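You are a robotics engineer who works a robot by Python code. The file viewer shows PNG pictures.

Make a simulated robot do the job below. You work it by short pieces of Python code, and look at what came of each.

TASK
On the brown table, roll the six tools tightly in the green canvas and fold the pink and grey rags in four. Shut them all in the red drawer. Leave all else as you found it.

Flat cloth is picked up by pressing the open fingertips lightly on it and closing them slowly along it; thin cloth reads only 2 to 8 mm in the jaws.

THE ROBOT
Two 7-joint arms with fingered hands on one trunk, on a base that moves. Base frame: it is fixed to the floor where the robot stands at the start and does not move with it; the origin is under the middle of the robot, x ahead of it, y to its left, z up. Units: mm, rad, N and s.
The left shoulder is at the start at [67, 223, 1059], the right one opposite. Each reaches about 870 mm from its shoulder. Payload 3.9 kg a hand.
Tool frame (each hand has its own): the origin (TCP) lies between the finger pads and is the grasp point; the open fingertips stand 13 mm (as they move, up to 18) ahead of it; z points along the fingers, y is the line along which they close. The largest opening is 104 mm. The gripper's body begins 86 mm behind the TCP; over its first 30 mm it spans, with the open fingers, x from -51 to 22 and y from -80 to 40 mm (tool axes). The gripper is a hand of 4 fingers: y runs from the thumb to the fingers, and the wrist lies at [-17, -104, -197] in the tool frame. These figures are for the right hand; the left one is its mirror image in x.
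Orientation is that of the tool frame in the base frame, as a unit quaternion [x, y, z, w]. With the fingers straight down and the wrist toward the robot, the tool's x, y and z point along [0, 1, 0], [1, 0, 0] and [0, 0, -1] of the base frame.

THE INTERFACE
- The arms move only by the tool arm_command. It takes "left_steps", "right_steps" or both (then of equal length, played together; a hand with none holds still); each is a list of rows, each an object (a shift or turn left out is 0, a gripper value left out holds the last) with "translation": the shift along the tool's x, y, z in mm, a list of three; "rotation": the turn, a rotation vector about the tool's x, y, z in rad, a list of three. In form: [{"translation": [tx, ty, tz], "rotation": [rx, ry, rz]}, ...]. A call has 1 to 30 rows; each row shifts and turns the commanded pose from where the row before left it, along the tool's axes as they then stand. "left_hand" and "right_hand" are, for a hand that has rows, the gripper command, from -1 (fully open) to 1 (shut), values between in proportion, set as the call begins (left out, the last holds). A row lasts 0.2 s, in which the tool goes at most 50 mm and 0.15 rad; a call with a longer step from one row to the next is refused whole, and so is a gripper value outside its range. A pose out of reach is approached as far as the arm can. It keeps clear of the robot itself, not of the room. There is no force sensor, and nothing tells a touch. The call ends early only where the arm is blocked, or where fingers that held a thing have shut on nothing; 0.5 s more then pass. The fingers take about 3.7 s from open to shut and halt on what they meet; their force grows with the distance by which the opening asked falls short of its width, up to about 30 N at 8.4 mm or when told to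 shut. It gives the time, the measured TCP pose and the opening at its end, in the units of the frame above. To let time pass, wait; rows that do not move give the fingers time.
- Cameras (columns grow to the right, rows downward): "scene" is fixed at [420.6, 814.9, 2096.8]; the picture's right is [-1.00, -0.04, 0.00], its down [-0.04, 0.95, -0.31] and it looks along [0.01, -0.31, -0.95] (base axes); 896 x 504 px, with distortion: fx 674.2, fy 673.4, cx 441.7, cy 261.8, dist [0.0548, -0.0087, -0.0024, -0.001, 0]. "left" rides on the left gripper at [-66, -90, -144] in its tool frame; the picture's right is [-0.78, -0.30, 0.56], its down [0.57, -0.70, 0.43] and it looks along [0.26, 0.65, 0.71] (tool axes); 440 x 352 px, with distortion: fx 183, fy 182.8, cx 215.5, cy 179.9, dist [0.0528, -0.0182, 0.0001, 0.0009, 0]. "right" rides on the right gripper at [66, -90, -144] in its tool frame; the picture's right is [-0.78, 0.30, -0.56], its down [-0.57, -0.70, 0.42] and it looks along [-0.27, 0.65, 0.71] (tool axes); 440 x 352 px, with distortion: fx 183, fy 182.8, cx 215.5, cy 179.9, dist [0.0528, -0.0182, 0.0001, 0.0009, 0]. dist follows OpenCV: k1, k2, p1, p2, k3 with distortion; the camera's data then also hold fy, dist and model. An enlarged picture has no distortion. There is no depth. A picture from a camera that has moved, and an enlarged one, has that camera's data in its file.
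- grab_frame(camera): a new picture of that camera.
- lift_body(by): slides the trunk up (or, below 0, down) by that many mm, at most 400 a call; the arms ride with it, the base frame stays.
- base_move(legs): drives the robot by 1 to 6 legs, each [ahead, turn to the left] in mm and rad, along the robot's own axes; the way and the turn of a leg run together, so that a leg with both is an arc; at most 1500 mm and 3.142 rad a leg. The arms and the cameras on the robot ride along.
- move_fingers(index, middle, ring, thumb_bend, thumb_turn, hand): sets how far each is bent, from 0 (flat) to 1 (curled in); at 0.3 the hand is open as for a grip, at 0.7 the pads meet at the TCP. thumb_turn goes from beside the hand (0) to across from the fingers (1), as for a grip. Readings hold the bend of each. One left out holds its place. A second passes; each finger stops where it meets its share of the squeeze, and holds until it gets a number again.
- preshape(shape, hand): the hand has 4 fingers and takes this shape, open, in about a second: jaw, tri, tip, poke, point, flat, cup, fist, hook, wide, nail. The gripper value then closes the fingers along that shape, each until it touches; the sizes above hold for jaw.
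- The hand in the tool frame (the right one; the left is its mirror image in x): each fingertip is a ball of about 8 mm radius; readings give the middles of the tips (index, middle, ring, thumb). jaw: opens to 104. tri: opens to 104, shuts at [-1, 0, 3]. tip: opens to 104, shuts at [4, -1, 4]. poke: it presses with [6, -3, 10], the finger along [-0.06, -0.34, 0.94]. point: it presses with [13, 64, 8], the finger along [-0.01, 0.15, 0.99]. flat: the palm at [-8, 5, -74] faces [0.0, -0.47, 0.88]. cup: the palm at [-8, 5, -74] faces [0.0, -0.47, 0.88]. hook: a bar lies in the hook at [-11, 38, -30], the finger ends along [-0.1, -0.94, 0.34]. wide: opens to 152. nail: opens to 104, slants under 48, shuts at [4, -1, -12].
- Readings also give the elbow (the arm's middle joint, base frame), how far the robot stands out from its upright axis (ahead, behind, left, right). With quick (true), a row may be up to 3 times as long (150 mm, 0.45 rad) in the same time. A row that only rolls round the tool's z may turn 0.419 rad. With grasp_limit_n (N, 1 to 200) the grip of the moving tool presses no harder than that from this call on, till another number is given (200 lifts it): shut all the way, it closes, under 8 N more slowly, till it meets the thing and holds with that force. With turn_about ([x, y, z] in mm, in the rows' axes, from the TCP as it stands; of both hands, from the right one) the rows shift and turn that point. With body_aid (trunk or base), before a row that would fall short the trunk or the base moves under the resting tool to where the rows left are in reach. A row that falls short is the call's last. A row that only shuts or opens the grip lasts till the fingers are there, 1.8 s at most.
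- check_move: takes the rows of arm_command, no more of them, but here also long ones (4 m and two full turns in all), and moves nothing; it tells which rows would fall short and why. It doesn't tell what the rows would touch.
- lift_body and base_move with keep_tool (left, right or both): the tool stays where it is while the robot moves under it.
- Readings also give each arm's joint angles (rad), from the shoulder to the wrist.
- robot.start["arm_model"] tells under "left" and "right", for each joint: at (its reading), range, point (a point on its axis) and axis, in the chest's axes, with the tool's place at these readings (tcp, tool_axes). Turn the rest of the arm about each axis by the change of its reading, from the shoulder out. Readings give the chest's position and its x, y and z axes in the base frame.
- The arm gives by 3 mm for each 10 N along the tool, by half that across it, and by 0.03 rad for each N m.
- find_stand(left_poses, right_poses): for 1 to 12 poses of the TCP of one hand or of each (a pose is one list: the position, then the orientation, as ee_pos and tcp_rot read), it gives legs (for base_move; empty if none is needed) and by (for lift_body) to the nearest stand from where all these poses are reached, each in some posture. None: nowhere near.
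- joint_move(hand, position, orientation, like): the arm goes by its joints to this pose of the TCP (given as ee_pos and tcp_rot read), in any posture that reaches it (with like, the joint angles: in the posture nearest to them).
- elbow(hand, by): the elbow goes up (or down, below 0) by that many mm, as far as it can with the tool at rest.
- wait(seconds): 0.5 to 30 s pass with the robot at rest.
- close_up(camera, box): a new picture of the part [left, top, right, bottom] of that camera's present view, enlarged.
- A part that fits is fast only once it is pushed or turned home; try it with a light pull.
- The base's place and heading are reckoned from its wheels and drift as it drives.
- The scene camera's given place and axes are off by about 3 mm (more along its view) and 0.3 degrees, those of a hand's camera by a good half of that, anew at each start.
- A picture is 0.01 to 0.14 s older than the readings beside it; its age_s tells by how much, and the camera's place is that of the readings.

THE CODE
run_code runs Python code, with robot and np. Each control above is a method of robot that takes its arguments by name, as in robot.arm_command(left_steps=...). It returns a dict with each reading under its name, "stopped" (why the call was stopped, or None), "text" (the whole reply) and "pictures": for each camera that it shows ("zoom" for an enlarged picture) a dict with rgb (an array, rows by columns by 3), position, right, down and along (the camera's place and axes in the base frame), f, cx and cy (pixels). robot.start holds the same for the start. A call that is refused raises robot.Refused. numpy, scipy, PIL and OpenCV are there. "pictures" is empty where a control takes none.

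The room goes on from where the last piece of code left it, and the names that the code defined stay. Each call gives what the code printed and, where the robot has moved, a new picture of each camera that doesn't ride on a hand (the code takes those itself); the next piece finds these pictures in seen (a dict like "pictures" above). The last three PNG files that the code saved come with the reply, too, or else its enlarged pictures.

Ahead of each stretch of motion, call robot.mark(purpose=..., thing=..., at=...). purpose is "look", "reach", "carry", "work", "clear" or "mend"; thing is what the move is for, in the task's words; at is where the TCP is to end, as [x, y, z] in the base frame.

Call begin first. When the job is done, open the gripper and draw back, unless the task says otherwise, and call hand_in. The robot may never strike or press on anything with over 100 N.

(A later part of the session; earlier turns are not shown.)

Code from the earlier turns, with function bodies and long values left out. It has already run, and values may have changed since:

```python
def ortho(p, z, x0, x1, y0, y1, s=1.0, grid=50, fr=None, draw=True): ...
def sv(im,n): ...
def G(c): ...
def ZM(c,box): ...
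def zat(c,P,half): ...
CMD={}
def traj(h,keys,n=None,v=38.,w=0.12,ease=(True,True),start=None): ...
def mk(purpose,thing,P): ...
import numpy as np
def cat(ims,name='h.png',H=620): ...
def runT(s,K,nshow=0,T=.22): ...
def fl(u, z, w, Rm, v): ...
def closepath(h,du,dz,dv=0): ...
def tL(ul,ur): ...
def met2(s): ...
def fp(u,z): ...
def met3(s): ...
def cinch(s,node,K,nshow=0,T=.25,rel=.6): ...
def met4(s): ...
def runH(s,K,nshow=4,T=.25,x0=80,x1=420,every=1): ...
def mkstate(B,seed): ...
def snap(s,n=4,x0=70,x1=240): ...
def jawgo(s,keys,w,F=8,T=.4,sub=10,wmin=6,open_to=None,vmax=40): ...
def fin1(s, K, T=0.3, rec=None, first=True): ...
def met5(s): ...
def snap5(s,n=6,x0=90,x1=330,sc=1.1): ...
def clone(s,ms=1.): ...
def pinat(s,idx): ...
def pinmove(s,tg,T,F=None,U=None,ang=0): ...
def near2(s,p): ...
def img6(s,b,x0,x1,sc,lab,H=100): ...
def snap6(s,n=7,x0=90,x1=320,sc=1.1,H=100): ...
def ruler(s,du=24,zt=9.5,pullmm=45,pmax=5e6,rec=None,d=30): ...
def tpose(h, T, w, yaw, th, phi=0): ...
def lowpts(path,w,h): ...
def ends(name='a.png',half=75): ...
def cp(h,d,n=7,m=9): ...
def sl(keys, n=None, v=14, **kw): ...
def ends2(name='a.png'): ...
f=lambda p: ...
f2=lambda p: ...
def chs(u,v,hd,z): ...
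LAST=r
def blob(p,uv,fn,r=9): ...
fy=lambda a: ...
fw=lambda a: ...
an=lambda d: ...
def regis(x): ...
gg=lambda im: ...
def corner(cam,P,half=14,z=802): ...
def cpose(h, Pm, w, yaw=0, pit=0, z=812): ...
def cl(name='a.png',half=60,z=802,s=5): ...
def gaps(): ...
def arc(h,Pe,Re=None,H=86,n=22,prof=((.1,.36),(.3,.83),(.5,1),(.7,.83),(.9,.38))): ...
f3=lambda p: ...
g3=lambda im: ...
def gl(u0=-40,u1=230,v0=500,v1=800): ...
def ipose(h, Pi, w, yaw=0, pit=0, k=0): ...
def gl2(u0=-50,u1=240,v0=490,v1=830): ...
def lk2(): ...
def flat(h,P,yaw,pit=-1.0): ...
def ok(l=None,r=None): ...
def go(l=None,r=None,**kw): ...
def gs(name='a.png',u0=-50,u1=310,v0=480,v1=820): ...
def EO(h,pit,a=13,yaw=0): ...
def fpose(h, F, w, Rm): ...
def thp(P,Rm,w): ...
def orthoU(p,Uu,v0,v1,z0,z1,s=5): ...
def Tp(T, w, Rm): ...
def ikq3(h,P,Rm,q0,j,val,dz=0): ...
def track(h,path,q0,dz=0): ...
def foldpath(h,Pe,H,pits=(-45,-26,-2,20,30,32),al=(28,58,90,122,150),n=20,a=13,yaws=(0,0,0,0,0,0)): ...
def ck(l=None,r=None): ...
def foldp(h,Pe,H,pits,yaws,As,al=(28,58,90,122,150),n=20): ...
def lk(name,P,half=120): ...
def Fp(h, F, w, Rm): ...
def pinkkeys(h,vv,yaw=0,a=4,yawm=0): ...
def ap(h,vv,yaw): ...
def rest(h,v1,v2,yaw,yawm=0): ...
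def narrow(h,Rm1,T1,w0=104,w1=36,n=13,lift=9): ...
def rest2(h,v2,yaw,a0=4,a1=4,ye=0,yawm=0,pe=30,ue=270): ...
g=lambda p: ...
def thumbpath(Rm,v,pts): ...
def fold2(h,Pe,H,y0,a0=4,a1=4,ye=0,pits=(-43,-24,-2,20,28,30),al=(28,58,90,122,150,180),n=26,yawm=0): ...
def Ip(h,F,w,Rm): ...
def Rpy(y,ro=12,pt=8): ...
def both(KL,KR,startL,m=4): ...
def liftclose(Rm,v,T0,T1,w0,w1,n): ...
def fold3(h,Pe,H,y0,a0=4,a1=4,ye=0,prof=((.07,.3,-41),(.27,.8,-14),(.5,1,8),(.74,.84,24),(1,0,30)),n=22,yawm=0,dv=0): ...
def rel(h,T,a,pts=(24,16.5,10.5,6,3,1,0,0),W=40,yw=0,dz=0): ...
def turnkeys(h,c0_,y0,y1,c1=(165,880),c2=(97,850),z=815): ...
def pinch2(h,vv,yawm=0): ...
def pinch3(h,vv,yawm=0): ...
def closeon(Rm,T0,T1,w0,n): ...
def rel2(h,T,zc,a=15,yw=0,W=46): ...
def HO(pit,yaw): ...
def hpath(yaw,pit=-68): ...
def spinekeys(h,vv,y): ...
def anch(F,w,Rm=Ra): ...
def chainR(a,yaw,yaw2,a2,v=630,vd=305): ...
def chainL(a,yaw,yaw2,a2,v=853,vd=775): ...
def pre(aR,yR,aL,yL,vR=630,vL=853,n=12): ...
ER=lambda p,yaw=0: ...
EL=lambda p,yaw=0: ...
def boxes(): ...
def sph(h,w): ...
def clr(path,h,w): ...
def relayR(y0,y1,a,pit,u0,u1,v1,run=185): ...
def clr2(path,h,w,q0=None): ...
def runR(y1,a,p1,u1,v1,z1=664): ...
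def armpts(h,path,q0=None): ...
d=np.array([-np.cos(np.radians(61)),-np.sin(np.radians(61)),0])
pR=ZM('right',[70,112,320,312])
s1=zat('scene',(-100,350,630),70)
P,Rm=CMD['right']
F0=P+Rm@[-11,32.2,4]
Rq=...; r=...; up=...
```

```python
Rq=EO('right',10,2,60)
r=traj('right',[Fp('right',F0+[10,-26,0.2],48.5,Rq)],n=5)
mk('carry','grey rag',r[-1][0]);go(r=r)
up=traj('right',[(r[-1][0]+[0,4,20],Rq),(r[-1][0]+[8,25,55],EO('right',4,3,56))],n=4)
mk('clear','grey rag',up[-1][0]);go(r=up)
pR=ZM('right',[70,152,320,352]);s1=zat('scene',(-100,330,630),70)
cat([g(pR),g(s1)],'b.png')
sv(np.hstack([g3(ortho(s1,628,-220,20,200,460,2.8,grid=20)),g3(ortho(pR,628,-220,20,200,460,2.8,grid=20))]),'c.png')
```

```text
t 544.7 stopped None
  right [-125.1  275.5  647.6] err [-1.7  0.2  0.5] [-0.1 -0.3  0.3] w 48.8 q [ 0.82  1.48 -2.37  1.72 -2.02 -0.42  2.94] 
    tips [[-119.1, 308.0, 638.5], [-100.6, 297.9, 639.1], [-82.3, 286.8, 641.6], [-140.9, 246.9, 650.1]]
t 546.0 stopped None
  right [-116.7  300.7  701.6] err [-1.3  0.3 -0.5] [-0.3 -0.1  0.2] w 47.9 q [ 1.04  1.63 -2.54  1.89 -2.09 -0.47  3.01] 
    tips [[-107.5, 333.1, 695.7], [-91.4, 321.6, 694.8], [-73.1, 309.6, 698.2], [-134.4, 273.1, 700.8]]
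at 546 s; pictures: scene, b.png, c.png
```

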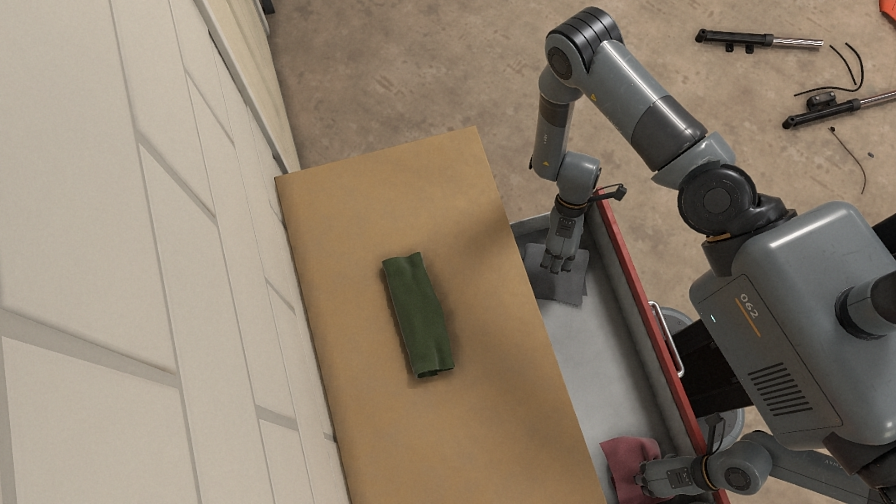

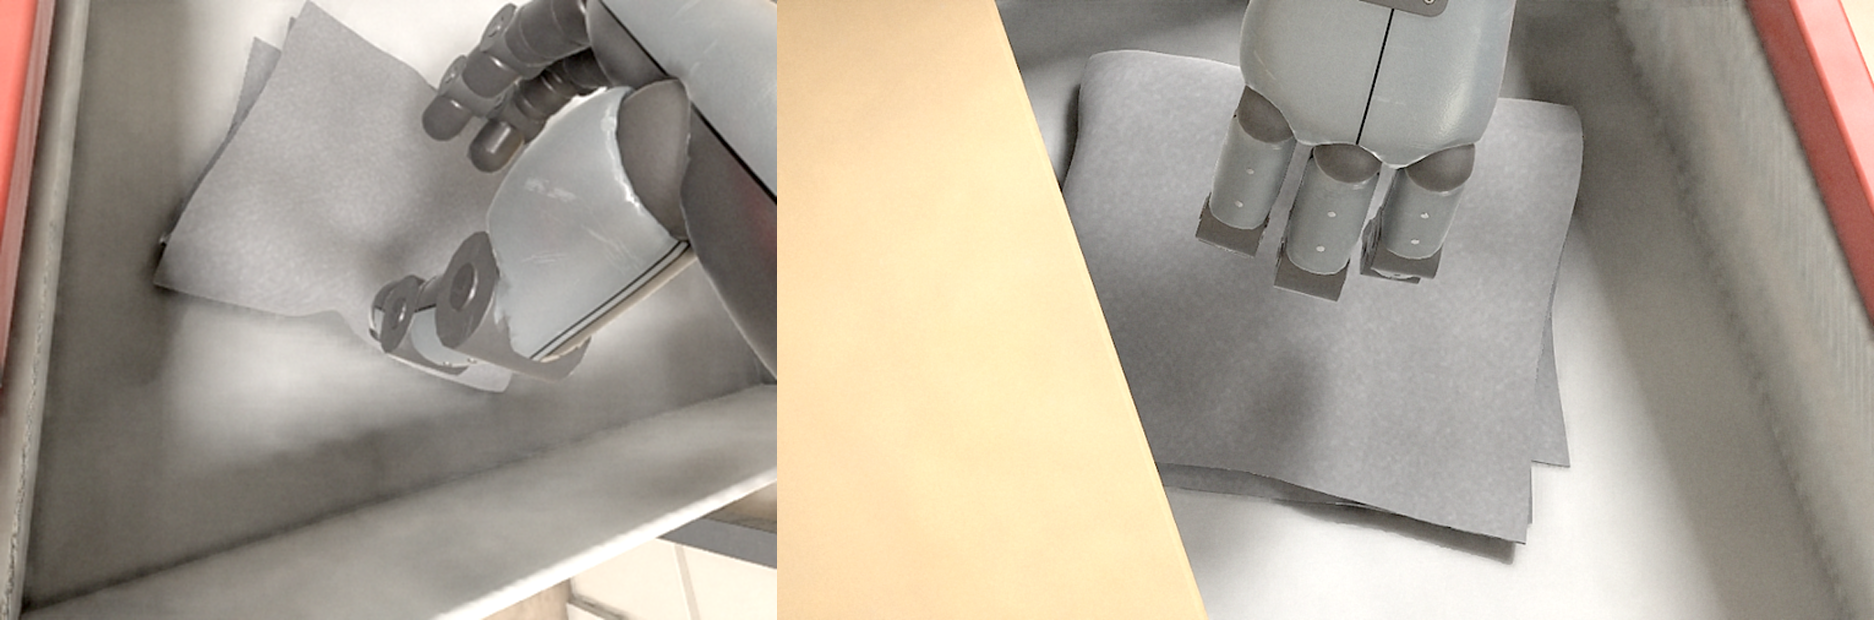

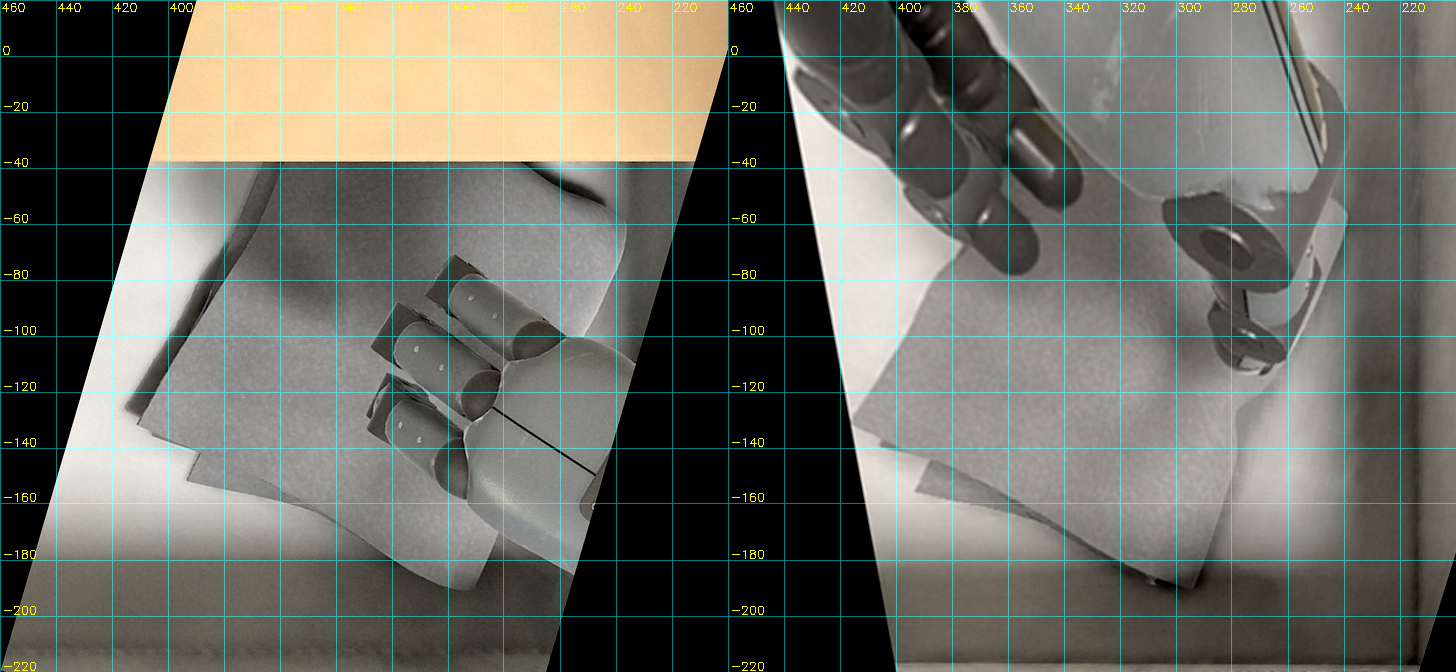

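```python
def relayL(y0,y1,a0,a1,p0,p1,u0,u1,v0=520,v1=740):
    E=lambda p,y,a:EO('left',p,a,-y)
    up=[((-108,768,700),E(-5,8,4)),((-92,715,765),E(-12,y0*.4,(a0+4)/2)),((u0,v0+45,788),E(p0,y0*.93,a0)),((u0,v0,775),E(p0,y0,a0))]
    dn=[((u0+(u1-u0)*su,v0+(v1-v0)*s,z),E(p0+(p1-p0)*min(1,s*1.3),y0+(y1-y0)*min(1,s*1.2),a0+(a1-a0)*s)) for s,su,z in ((.11,.08,757),(.36,.33,734),(.64,.7,695),(.85,.92,672),(1,1,665))]
    d=np.array([-np.cos(np.radians(y1)),np.sin(np.radians(y1)),0])
    rl=[(np.array([u1,v1,657])+d*17,E(p1+4,y1,a1)),(np.array([u1,v1,654])+d*35,E(p1+8,y1,a1))]
    return up,dn,rl
for o in ((80,75,2,2,-25,-12,-85,-95),(85,82,2,2,-25,-12,-90,-95),(75,66,3,6,-22,-11,-78,-105),(70,62,3,6,-22,-11,-72,-108),(70,66,0,0,-15,-10,-75,-105)):
    up,dn,rl=relayL(*o);l1=traj('left',up,n=14);l2=traj('left',dn,n=12,start=l1[-1]);l3=traj('left',rl,n=3,start=l2[-1])
    A=armpts('left',l1+l2+l3)
    print(o,ck(l=l1+l2+l3),clr2(l1+l2+l3,'left',20),'\n   ',A[13][3].round(2),A[-1][3].round(2),A[-1][1].round(2))
```

```text
(80, 75, 2, 2, -25, -12, -85, -95) OK {'table': (31, 'pipR', 16), 'front': (21, 'heel', 0), 'lwall': (31, 'heel', 28), 'floor': (20, 'thumb', 27)} 
    [ 0.55  0.68 -1.72  2.01 -0.15 -0.21  0.67] [ 0.51  1.15 -1.82  1.93 -0.18 -0.04  0.63] [-0.9   0.23 -0.36]
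(85, 82, 2, 2, -25, -12, -90, -95) OK {'table': (31, 'pipR', 4), 'front': (21, 'heel', 0), 'lwall': (29, 'thumbbase', 28), 'floor': (20, 'thumb', 27)} 
    [ 0.66  0.68 -1.78  2.   -0.11 -0.15  0.68] [ 0.68  1.11 -1.97  1.9  -0.15  0.03  0.61] [-0.88  0.33 -0.35]
(75, 66, 3, 6, -22, -11, -78, -105) OK {'table': (24, 'pipR', 15), 'front': (20, 'heel', 0), 'lwall': (31, 'heel', 28), 'floor': (20, 'middle', 28)} 
    [ 0.51  0.67 -1.68  2.05 -0.08 -0.34  0.61] [ 0.4   1.17 -1.73  1.98 -0.1  -0.1   0.6 ] [-0.95  0.1  -0.29]
(70, 62, 3, 6, -22, -11, -72, -108) OK {'table': (18, 'pipR', 15), 'front': (17, 'forearm', 25), 'lwall': (32, 'heel', 28), 'floor': (20, 'middle', 28)} 
    [ 0.41  0.65 -1.61  2.05 -0.14 -0.39  0.63] [ 0.27  1.17 -1.63  1.99 -0.15 -0.13  0.63] [-0.95  0.06 -0.31]
(70, 66, 0, 0, -15, -10, -75, -105) OK {'table': (19, 'pipR', 15), 'front': (19, 'heel', 0), 'lwall': (37, 'heel', 28), 'floor': (20, 'middle', 28)} 
    [ 0.35  0.59 -1.57  2.1  -0.04 -0.64  0.47] [ 0.15  1.15 -1.51  2.03 -0.1  -0.23  0.45] [-0.96 -0.06 -0.27]
at 546 s; pictures: scene
```

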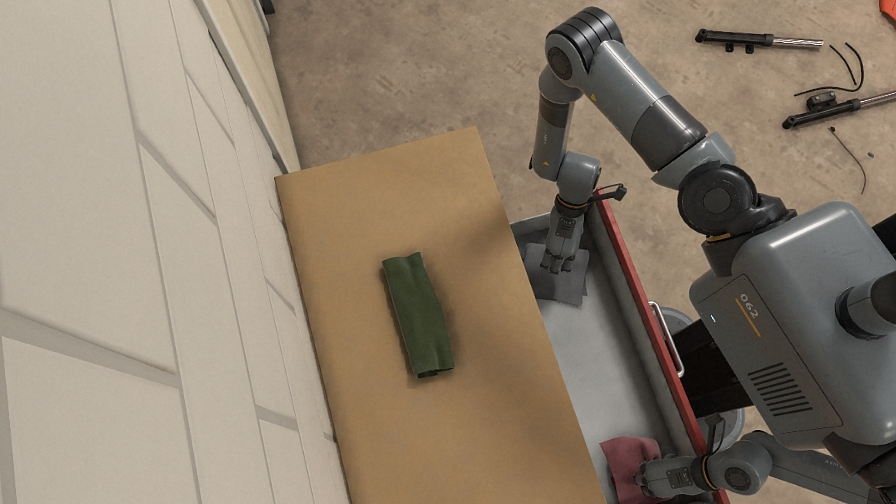

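```python
upL,dnL,rlL=relayL(86,84,2,2,-32,-20,-90,-98,525,715)
l1=traj('left',upL,n=15);l2=traj('left',dnL,n=12,start=l1[-1])
A=armpts('left',l1+l2);s=ck(l=l1+l2);c=clr2(l1+l2,'left',0)
print(s,c,[a_3[3][5].round(2) for a_3 in A])
if s=='OK' and min(v[0] for v in c.values())>=12:
    mk('mend','pink rag',l1[-1][0]);go(l=l1);gaps()
    pL=ZM('left',[120,152,370,352]);ha=G('right');s1=ZM('scene',[500,280,800,504])
    cat([g(pL),f(ha)],'b.png');sv(f(s1).astype(np.uint8),'c.png')
```

```text
OK {'table': (36, 'pipR', 5), 'front': (21, 'heel', 0), 'lwall': (18, 'forearm', 24), 'floor': (30, 'thumb', 26)} [np.float64(-0.57), np.float64(-0.56), np.float64(-0.54), np.float64(-0.53), np.float64(-0.51), np.float64(-0.47), np.float64(-0.4), np.float64(-0.31), np.float64(-0.22), np.float64(-0.12), np.float64(-0.04), np.float64(0.03), np.float64(0.07), np.float64(0.08), np.float64(0.08), np.float64(0.09), np.float64(0.11), np.float64(0.12), np.float64(0.13), np.float64(0.14), np.float64(0.16), np.float64(0.18), np.float64(0.2), np.float64(0.23), np.float64(0.27), np.float64(0.31), np.float64(0.33)]
t 549.3 stopped None
  left [-89.4 525.2 775.2] err [0.6 0.2 0.2] [-0.   0.1  0.1] w 0.0 q [ 0.53  0.71 -1.7   1.92 -0.27  0.06  0.74] 
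    tips [[-96.1, 520.4, 773.7], [-78.4, 519.7, 772.3], [-60.6, 526.4, 775.0], [-89.7, 534.4, 765.5]]
left [17.4 19.7 31.6]
right [66.  65.1 71.4]
at 549 s; pictures: scene, b.png, c.png
```

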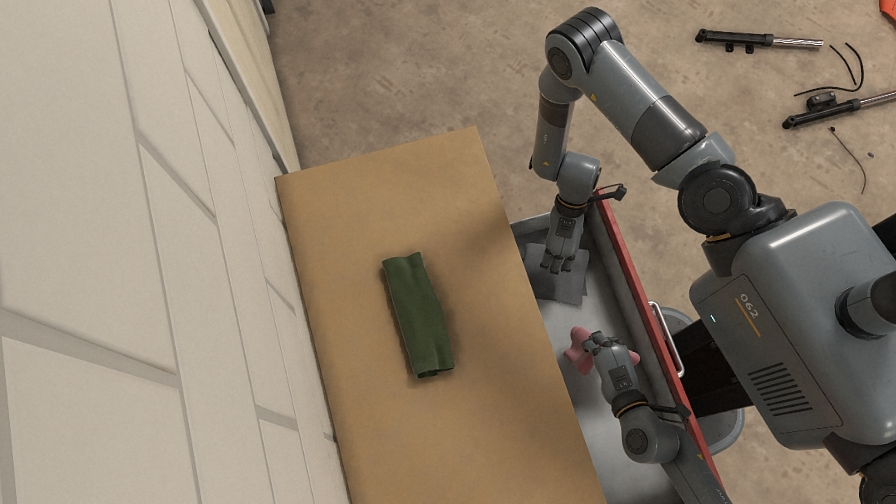

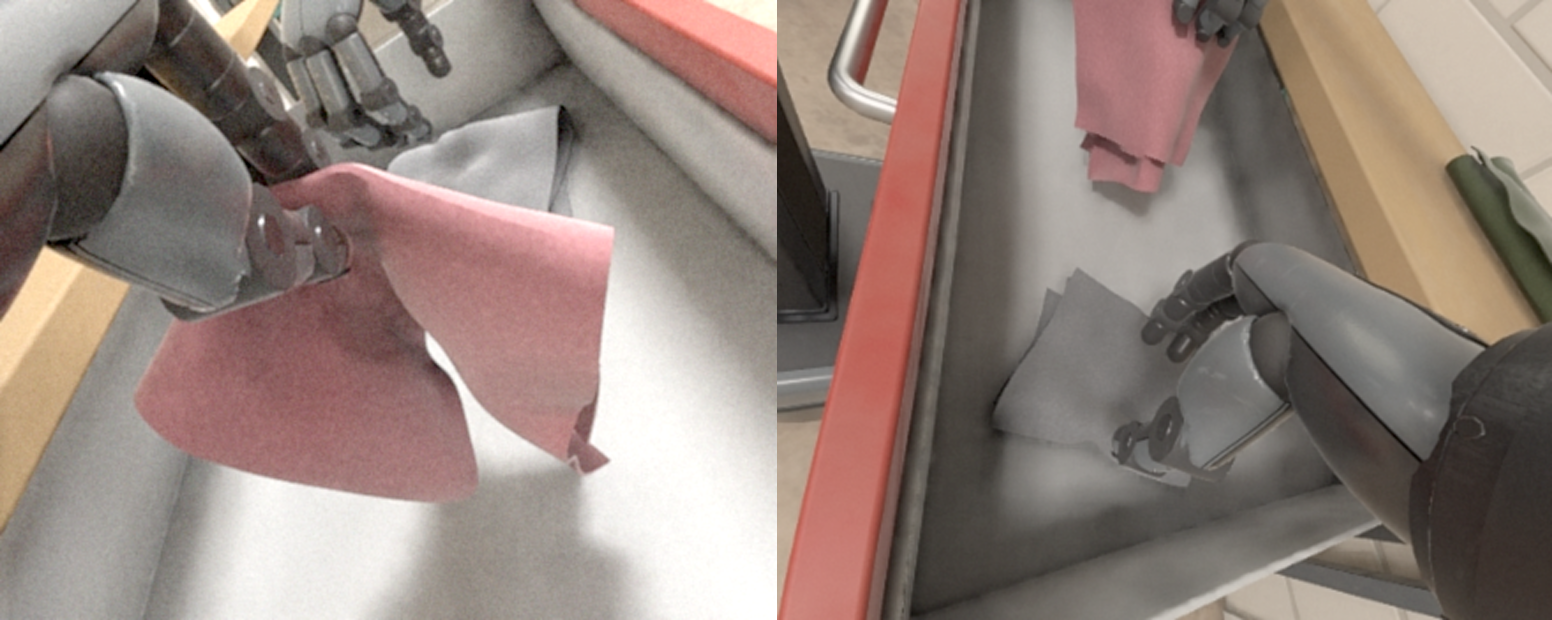

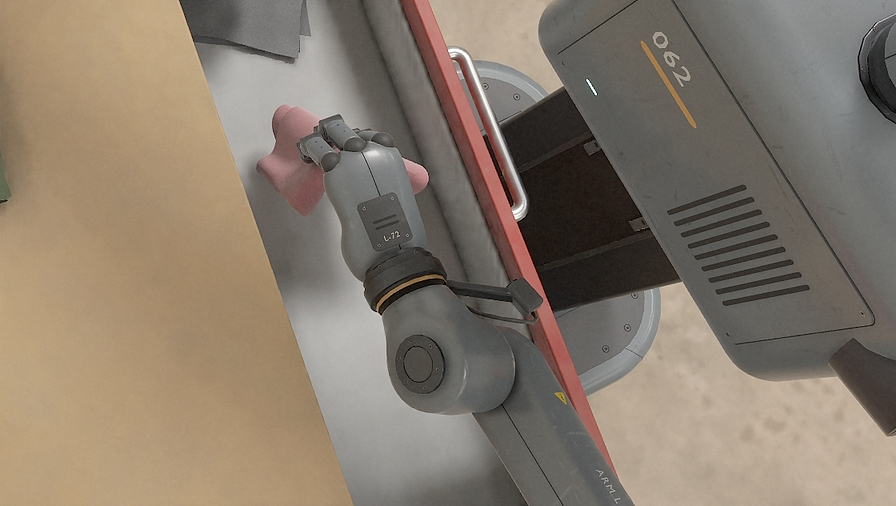

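```python
for (p1,y1,u1,v1) in ((-20,84,-98,715),(-15,84,-96,715),(-12,84,-96,730),(-12,86,-94,740)):
    upL,dnL,rlL=relayL(86,y1,2,2,-32,p1,-90,u1,525,v1)
    l2=traj('left',dnL,n=12);A=armpts('left',l2)
    print(p1,ck(l=l2),clr2(l2,'left',0),A[0][1].round(2),A[-1][1].round(2),A[-1][3].round(2))
```

```text
-20 OK {'table': (39, 'pipR', 1), 'front': (24, 'cam', 11), 'lwall': (22, 'forearm', 9), 'floor': (30, 'thumb', 11)} [-0.77  0.21 -0.61] [-0.86  0.24 -0.45] [ 0.42  1.03 -1.68  1.77 -0.28  0.31  0.6 ]
-15 OK {'table': (37, 'mcpR', 6), 'front': (34, 'cam', 11), 'floor': (30, 'thumb', 11), 'lwall': (33, 'forearm', 10)} [-0.76  0.22 -0.61] [-0.82  0.32 -0.47] [ 0.52  1.03 -1.78  1.82 -0.29  0.19  0.67]
-12 OK {'table': (37, 'mcpR', 6), 'front': (39, 'cam', 11), 'floor': (31, 'thumb', 11)} [-0.76  0.22 -0.61] [-0.81  0.35 -0.46] [ 0.58  1.06 -1.84  1.85 -0.29  0.15  0.69]
-12 OK {'table': (35, 'mcpR', 6), 'floor': (31, 'thumb', 11)} [-0.76  0.22 -0.61] [-0.8   0.38 -0.46] [ 0.62  1.07 -1.86  1.83 -0.29  0.2   0.69]
at 550 s; pictures: scene
```

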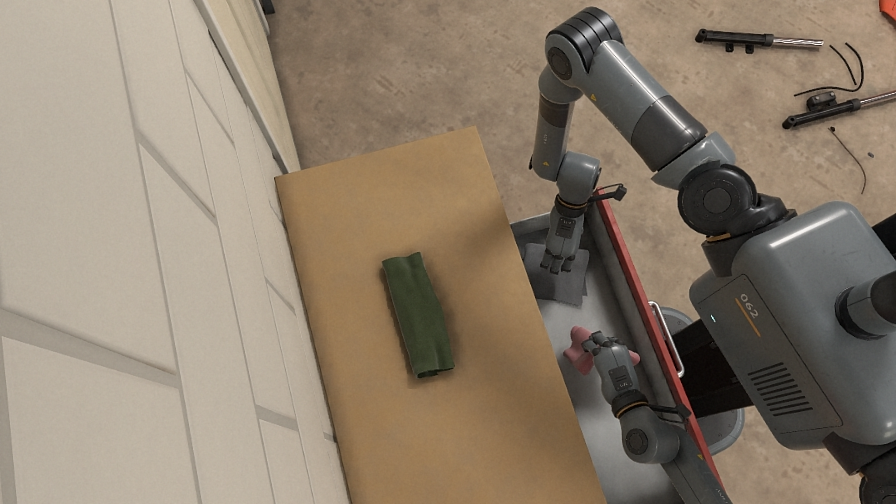

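```python
upL,dnL,rlL=relayL(86,85,2,2,-32,-15,-90,-96,525,715)
l2=traj('left',dnL,n=13)
mk('carry','pink rag',l2[-1][0]);go(l=l2);gaps()
pL=ZM('left',[120,112,370,312]);pR=zat('right',(-100,660,630),50);s1=zat('scene',(-100,680,630),70)
cat([g(pL),g(pR)],'b.png');sv(g(s1),'c.png')
```

```text
t 552.9 stopped None
  left [-95.7 715.9 665.2] err [0.3 0.9 0.2] [-0.2 -0.   0.1] w 0.0 q [ 0.54  1.02 -1.8   1.82 -0.28  0.2   0.66] 
    tips [[-102.3, 711.5, 662.5], [-84.7, 711.6, 660.6], [-66.9, 717.5, 664.8], [-96.3, 727.4, 658.5]]
left [17.4 19.7 31.6]
right [66.  65.1 71.4]
at 553 s; pictures: scene, b.png, c.png
```

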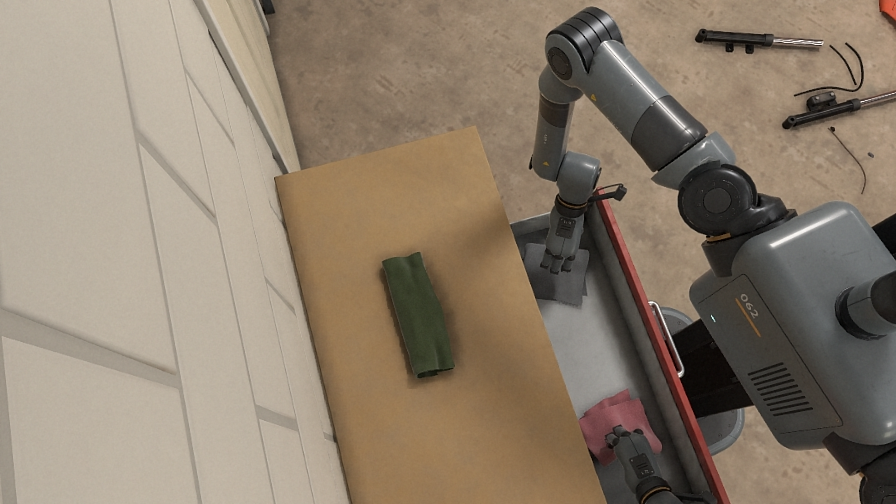

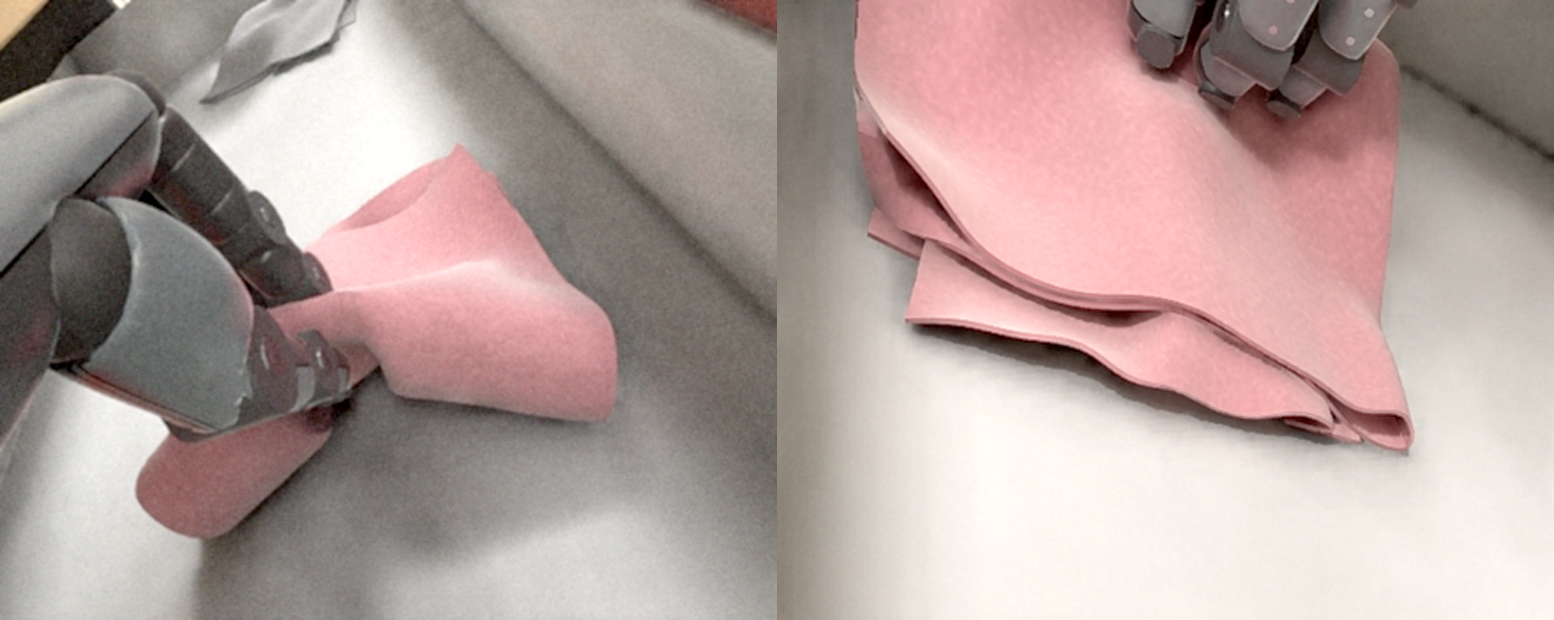

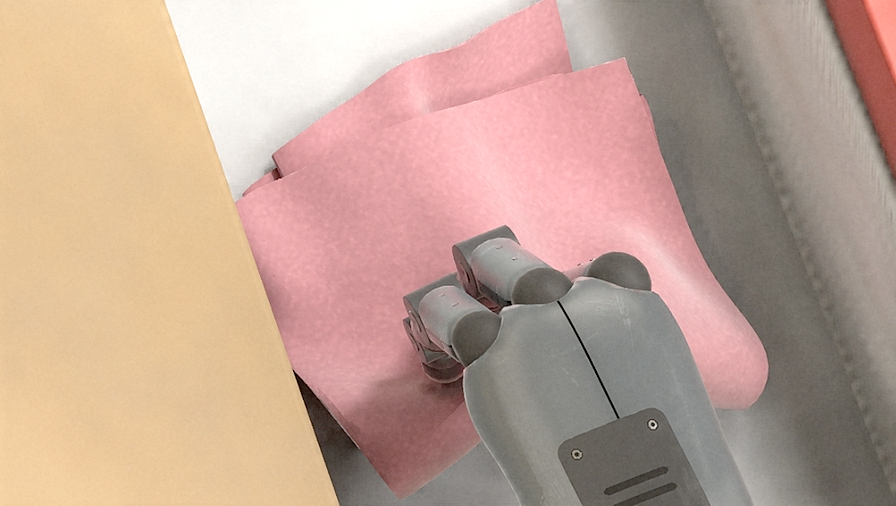

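```python
pR2=zat('right',(-45,625,630),22);s2=zat('scene',(-70,625,630),25)
cat([g(pR2),g(s2)],'b.png')
sv(np.hstack([g3(ortho(s1,628,-220,20,570,800,2.8,grid=20)),g3(ortho(pR,628,-220,20,570,800,2.8,grid=20))]),'c.png')
```

```text
at 553 s; pictures: b.png, c.png
```

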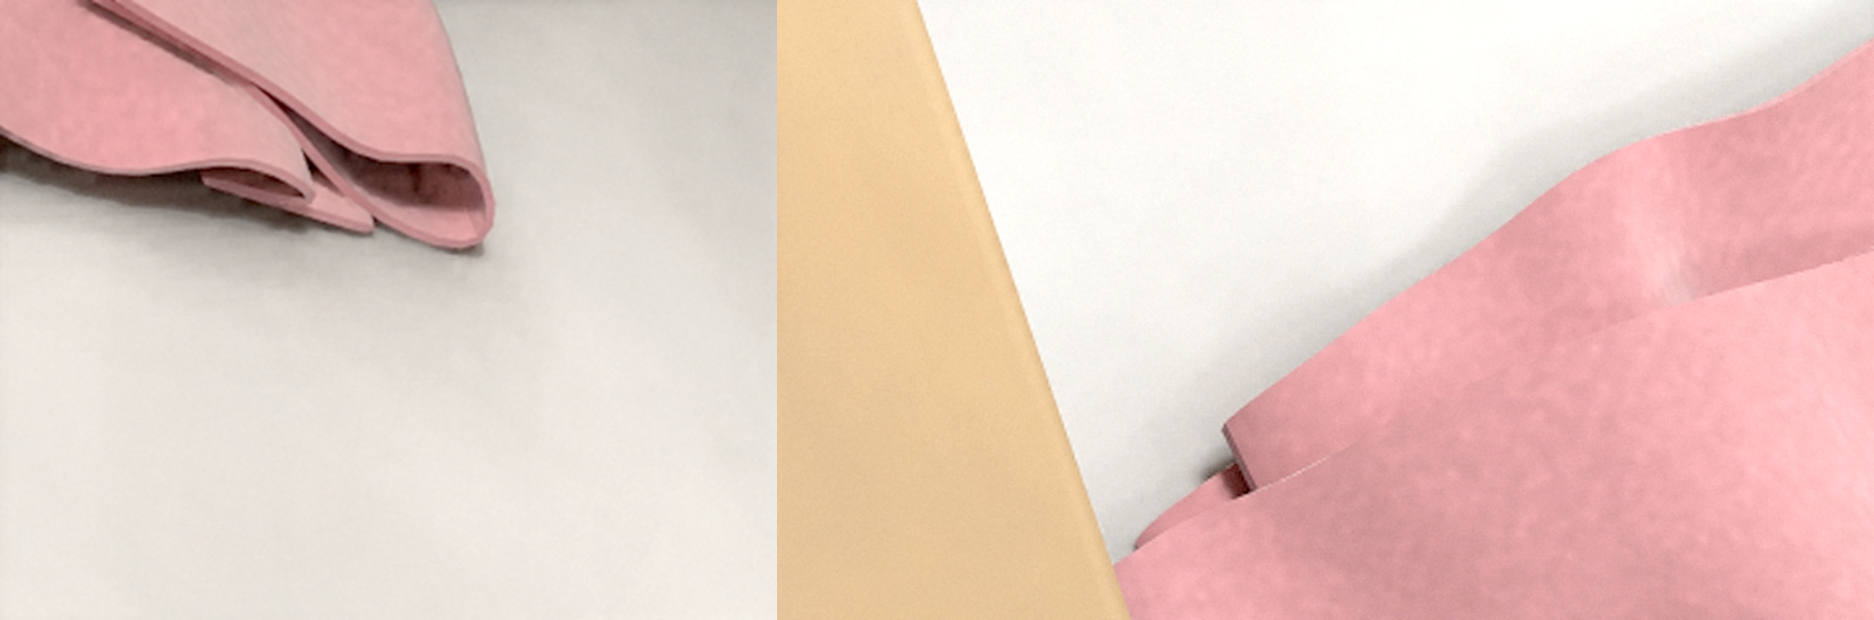

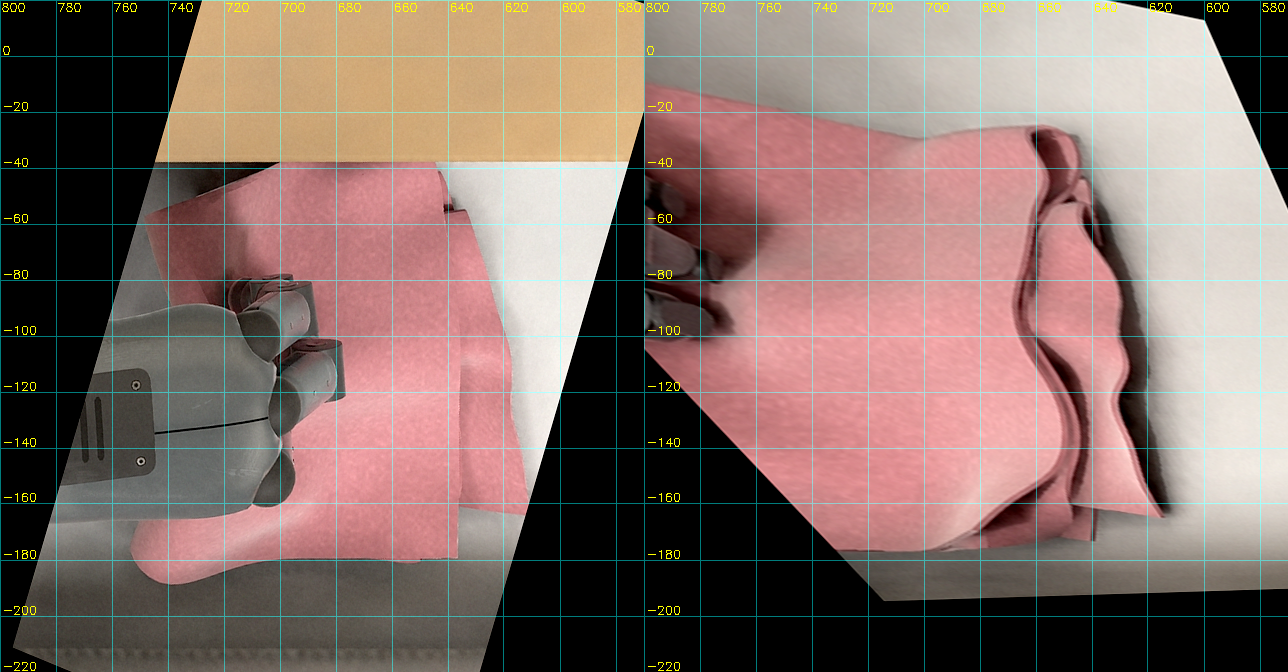

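```python
E=lambda p,y=85,a=2:EO('left',p,a,-y)
l2=traj('left',[((-97,763,662),E(-9))],n=5,ease=(True,False))
l3=traj('left',[((-98,778,656),E(-3)),((-99,791,654),E(3))],n=8,start=l2[-1],ease=(False,True))
s=ck(l=l2+l3);c=clr2(l2+l3,'left',42);print(s,c)
if s=='OK' and min(v[0] for v in c.values())>=10:
    mk('carry','pink rag',l3[-1][0]);go(l=l2,quiet=True);go(l=l3,lw=42)
    pL=ZM('left',[120,112,370,312]);pR=zat('right',(-100,720,630),50);s1=zat('scene',(-100,730,630),70)
    cat([g(pL),g(pR)],'b.png');sv(g(s1),'c.png')
```

```text
OK {'front': (37, 'cam', 0), 'lwall': (21, 'thumbbase', 12), 'floor': (18, 'middle', 12)}
t 556.1 stopped None
  left [-98.1 791.4 654. ] err [0.9 0.4 0. ] [-0.3 -0.   0.2] w 43.2 q [ 0.89  1.07 -2.17  1.9  -0.3  -0.03  0.85] 
    tips [[-105.4, 761.8, 649.1], [-85.1, 763.2, 648.0], [-64.5, 766.0, 651.9], [-100.5, 821.8, 653.7]]
at 556 s; pictures: scene, b.png, c.png
```

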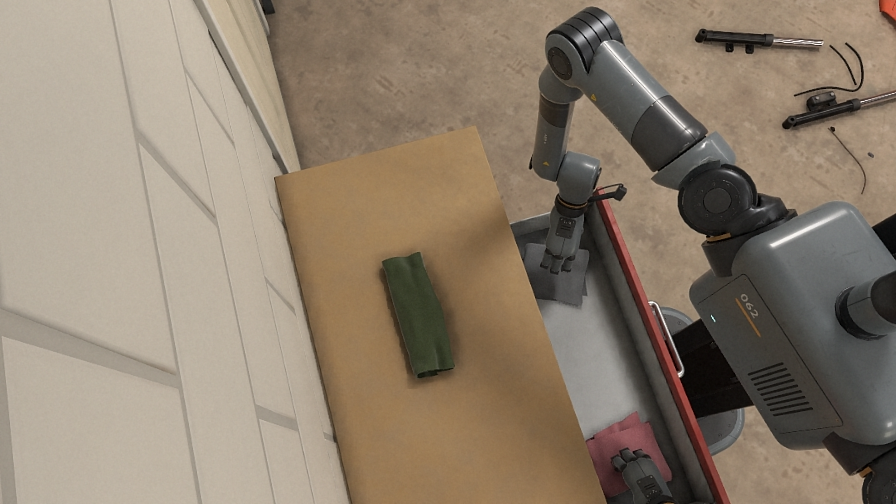

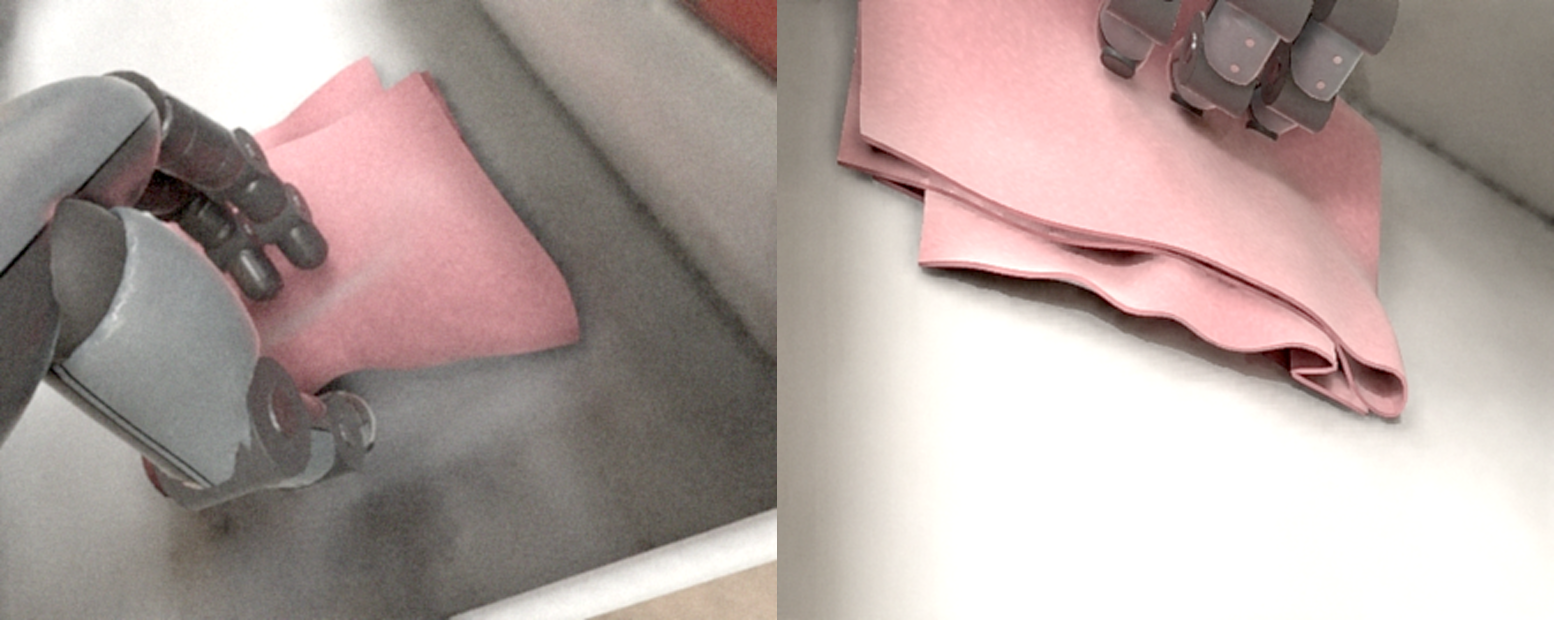

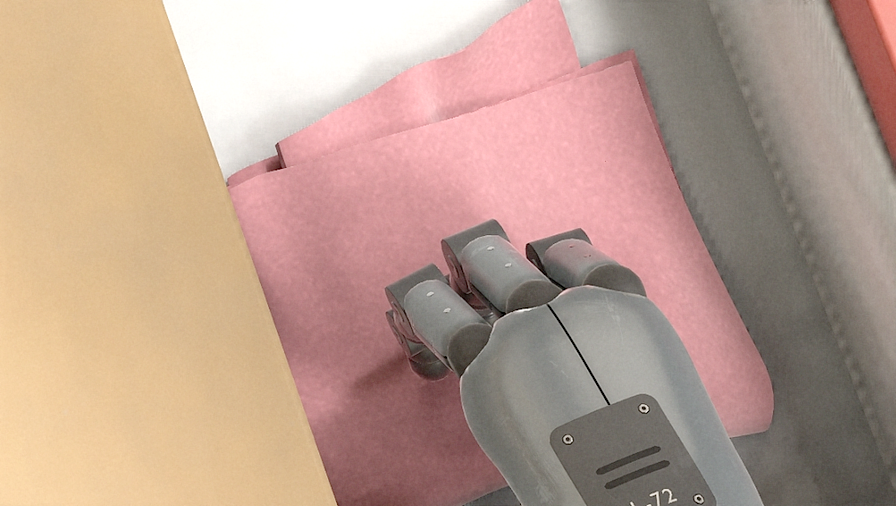

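```python
s1=ZM('scene',[560,380,700,504])
sv(np.hstack([g3(ortho(s1,628,-220,20,620,880,2.6,grid=20)),g3(ortho(pL,628,-220,20,620,880,2.6,grid=20))]),'c.png')
pL2=ZM('left',[160,170,280,266]);cat([g(pL2)],'b.png')
```

```text
at 556 s; pictures: c.png, b.png
```

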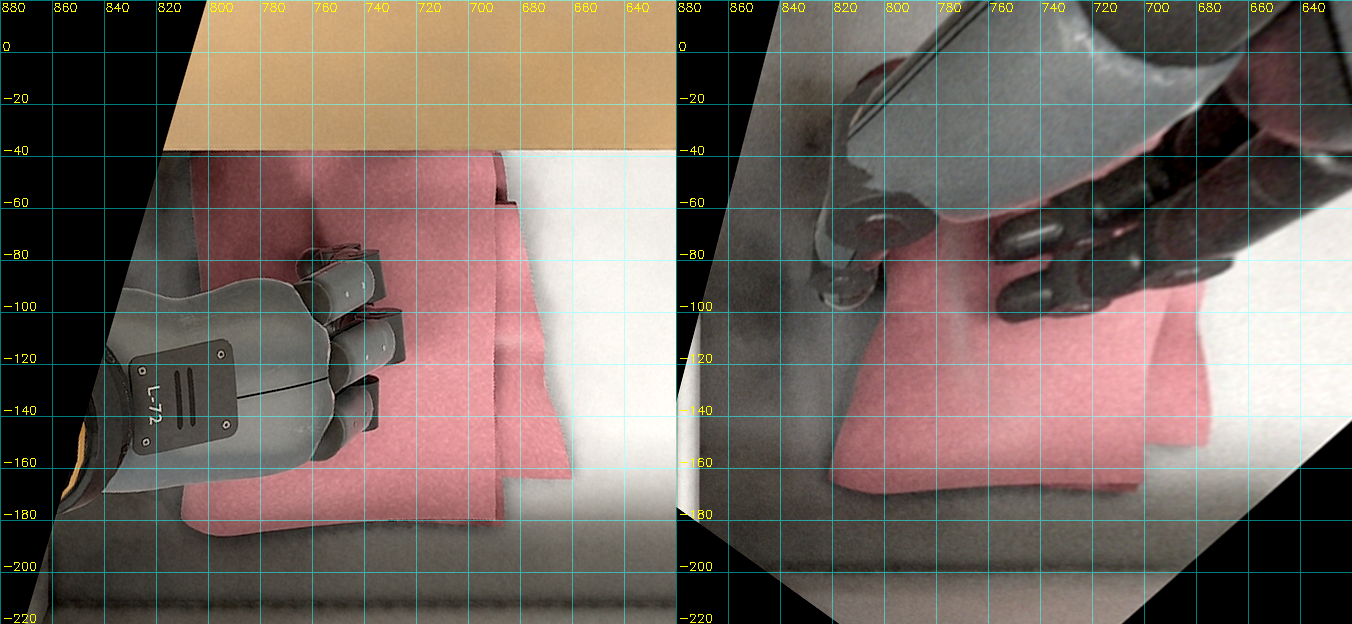

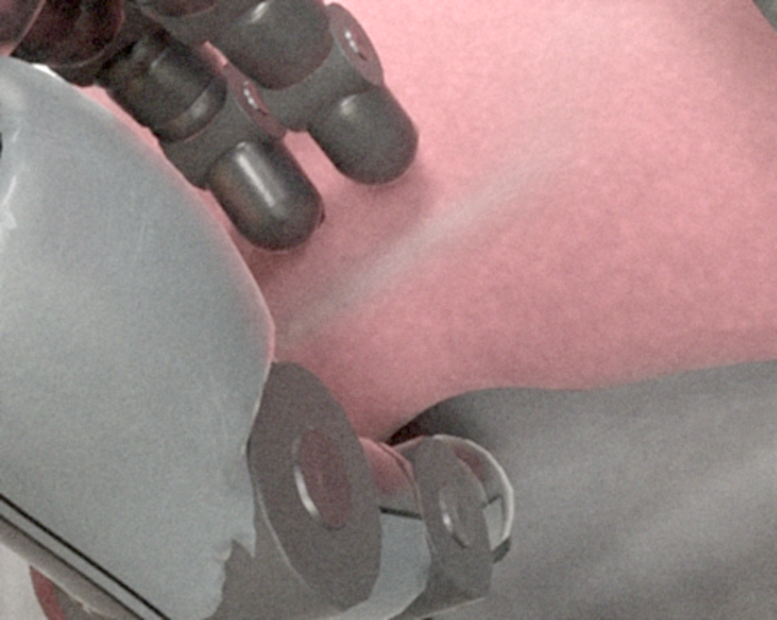

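```python
Rq=E(13,85,1)
l=traj('left',[Fp('left',(-86,778,650),43,E(10)),Fp('left',(-86,783,642),43,Rq),Fp('left',(-86,784,633),43,Rq)],n=6)
s=ck(l=l);c=clr2(l,'left',43);print(s,c)
if s=='OK' and min(v[0] for k,v in c.items() if k!='floor')>=6:
    mk('work','pink rag',l[-1][0]);go(l=l)
    pL=ZM('left',[120,112,370,312]);pR=zat('right',(-100,720,630),50);s1=ZM('scene',[560,380,700,504])
    cat([g(pL),g(pR)],'b.png');sv(g(s1),'c.png')
```

```text
OK {'lwall': (13, 'thumbmid', 4), 'floor': (3, 'middle', 5)}
t 557.5 stopped None
  left [-99.5 811.1 644.4] err [-0.4  0.2  0.7] [0.2 0.  0. ] w 43.2 q [ 1.11  0.92 -2.41  1.92 -0.28 -0.21  1.02] 
    tips [[-106.7, 784.0, 634.3], [-86.4, 784.5, 633.4], [-65.4, 784.7, 637.5], [-102.0, 841.0, 649.6]]
at 558 s; pictures: scene, b.png, c.png
```

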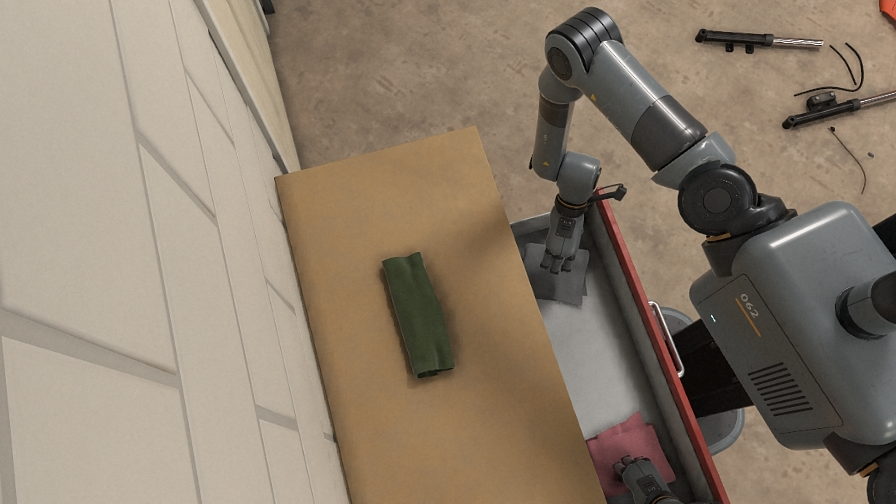

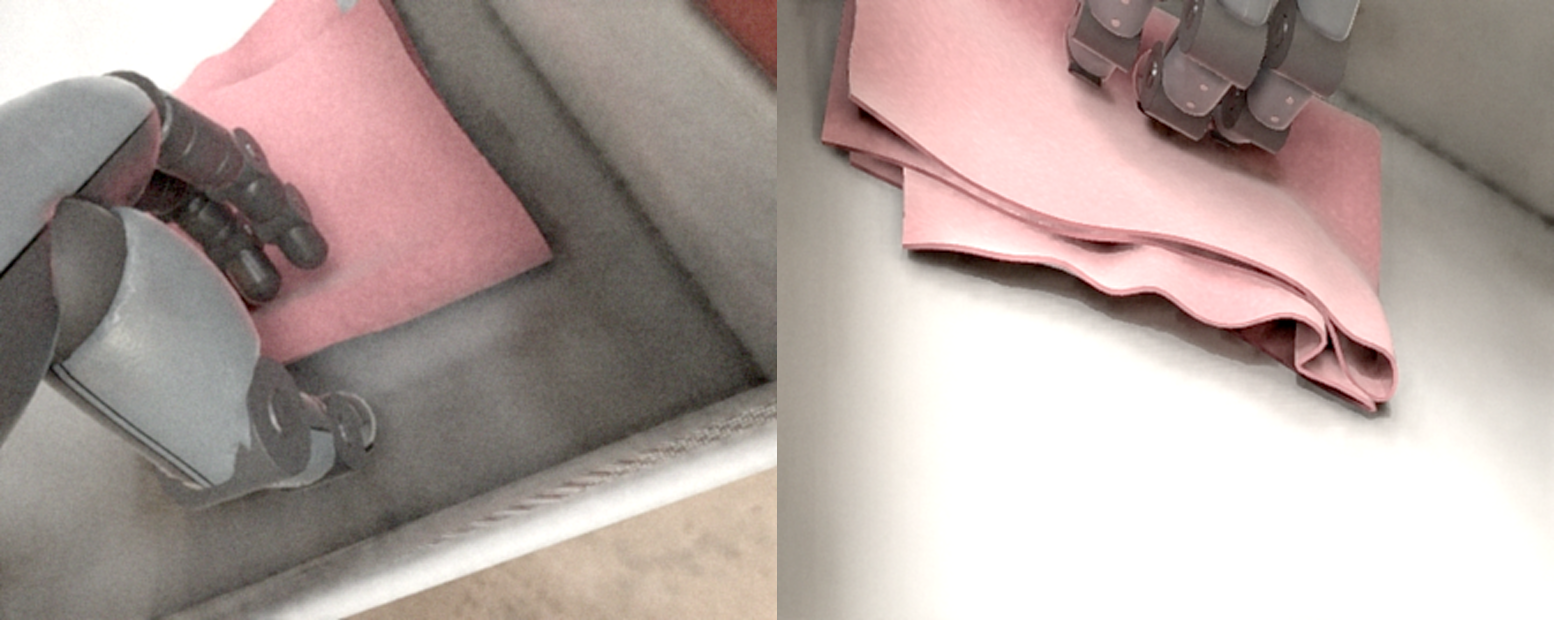

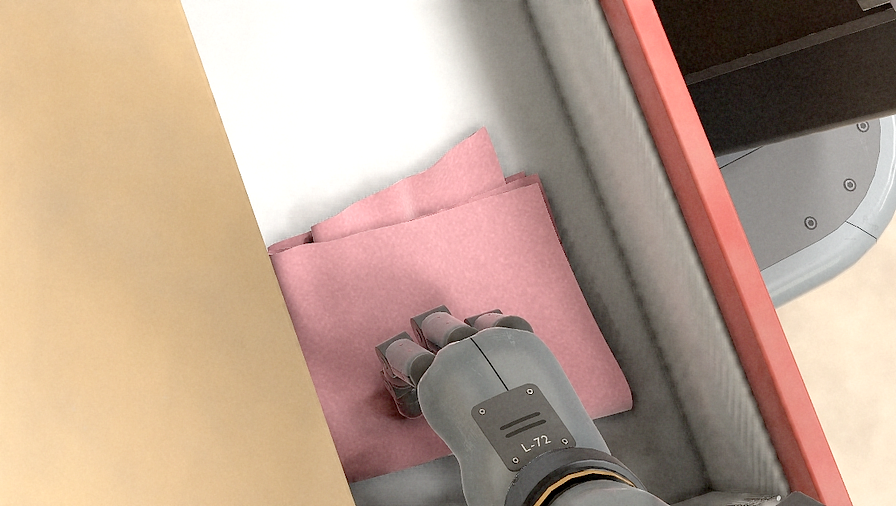

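```python
pR2=zat('right',(-55,685,632),22);s2=zat('scene',(-100,680,630),42)
cat([g(pR2),g(s2)],'b.png')
sv(np.hstack([g3(ortho(s1,628,-220,20,640,820,3.2,grid=20)),g3(ortho(pR,624,-220,20,640,820,3.2,grid=20))]),'c.png')
sv(g3(ortho(pR,0,615,665,-195,-15,6,grid=10,fr=lambda P:np.stack([P[:,1],np.full(len(P),684.),P[:,0]],1))),'a.png')
```

```text
at 558 s; pictures: b.png, c.png, a.png
```

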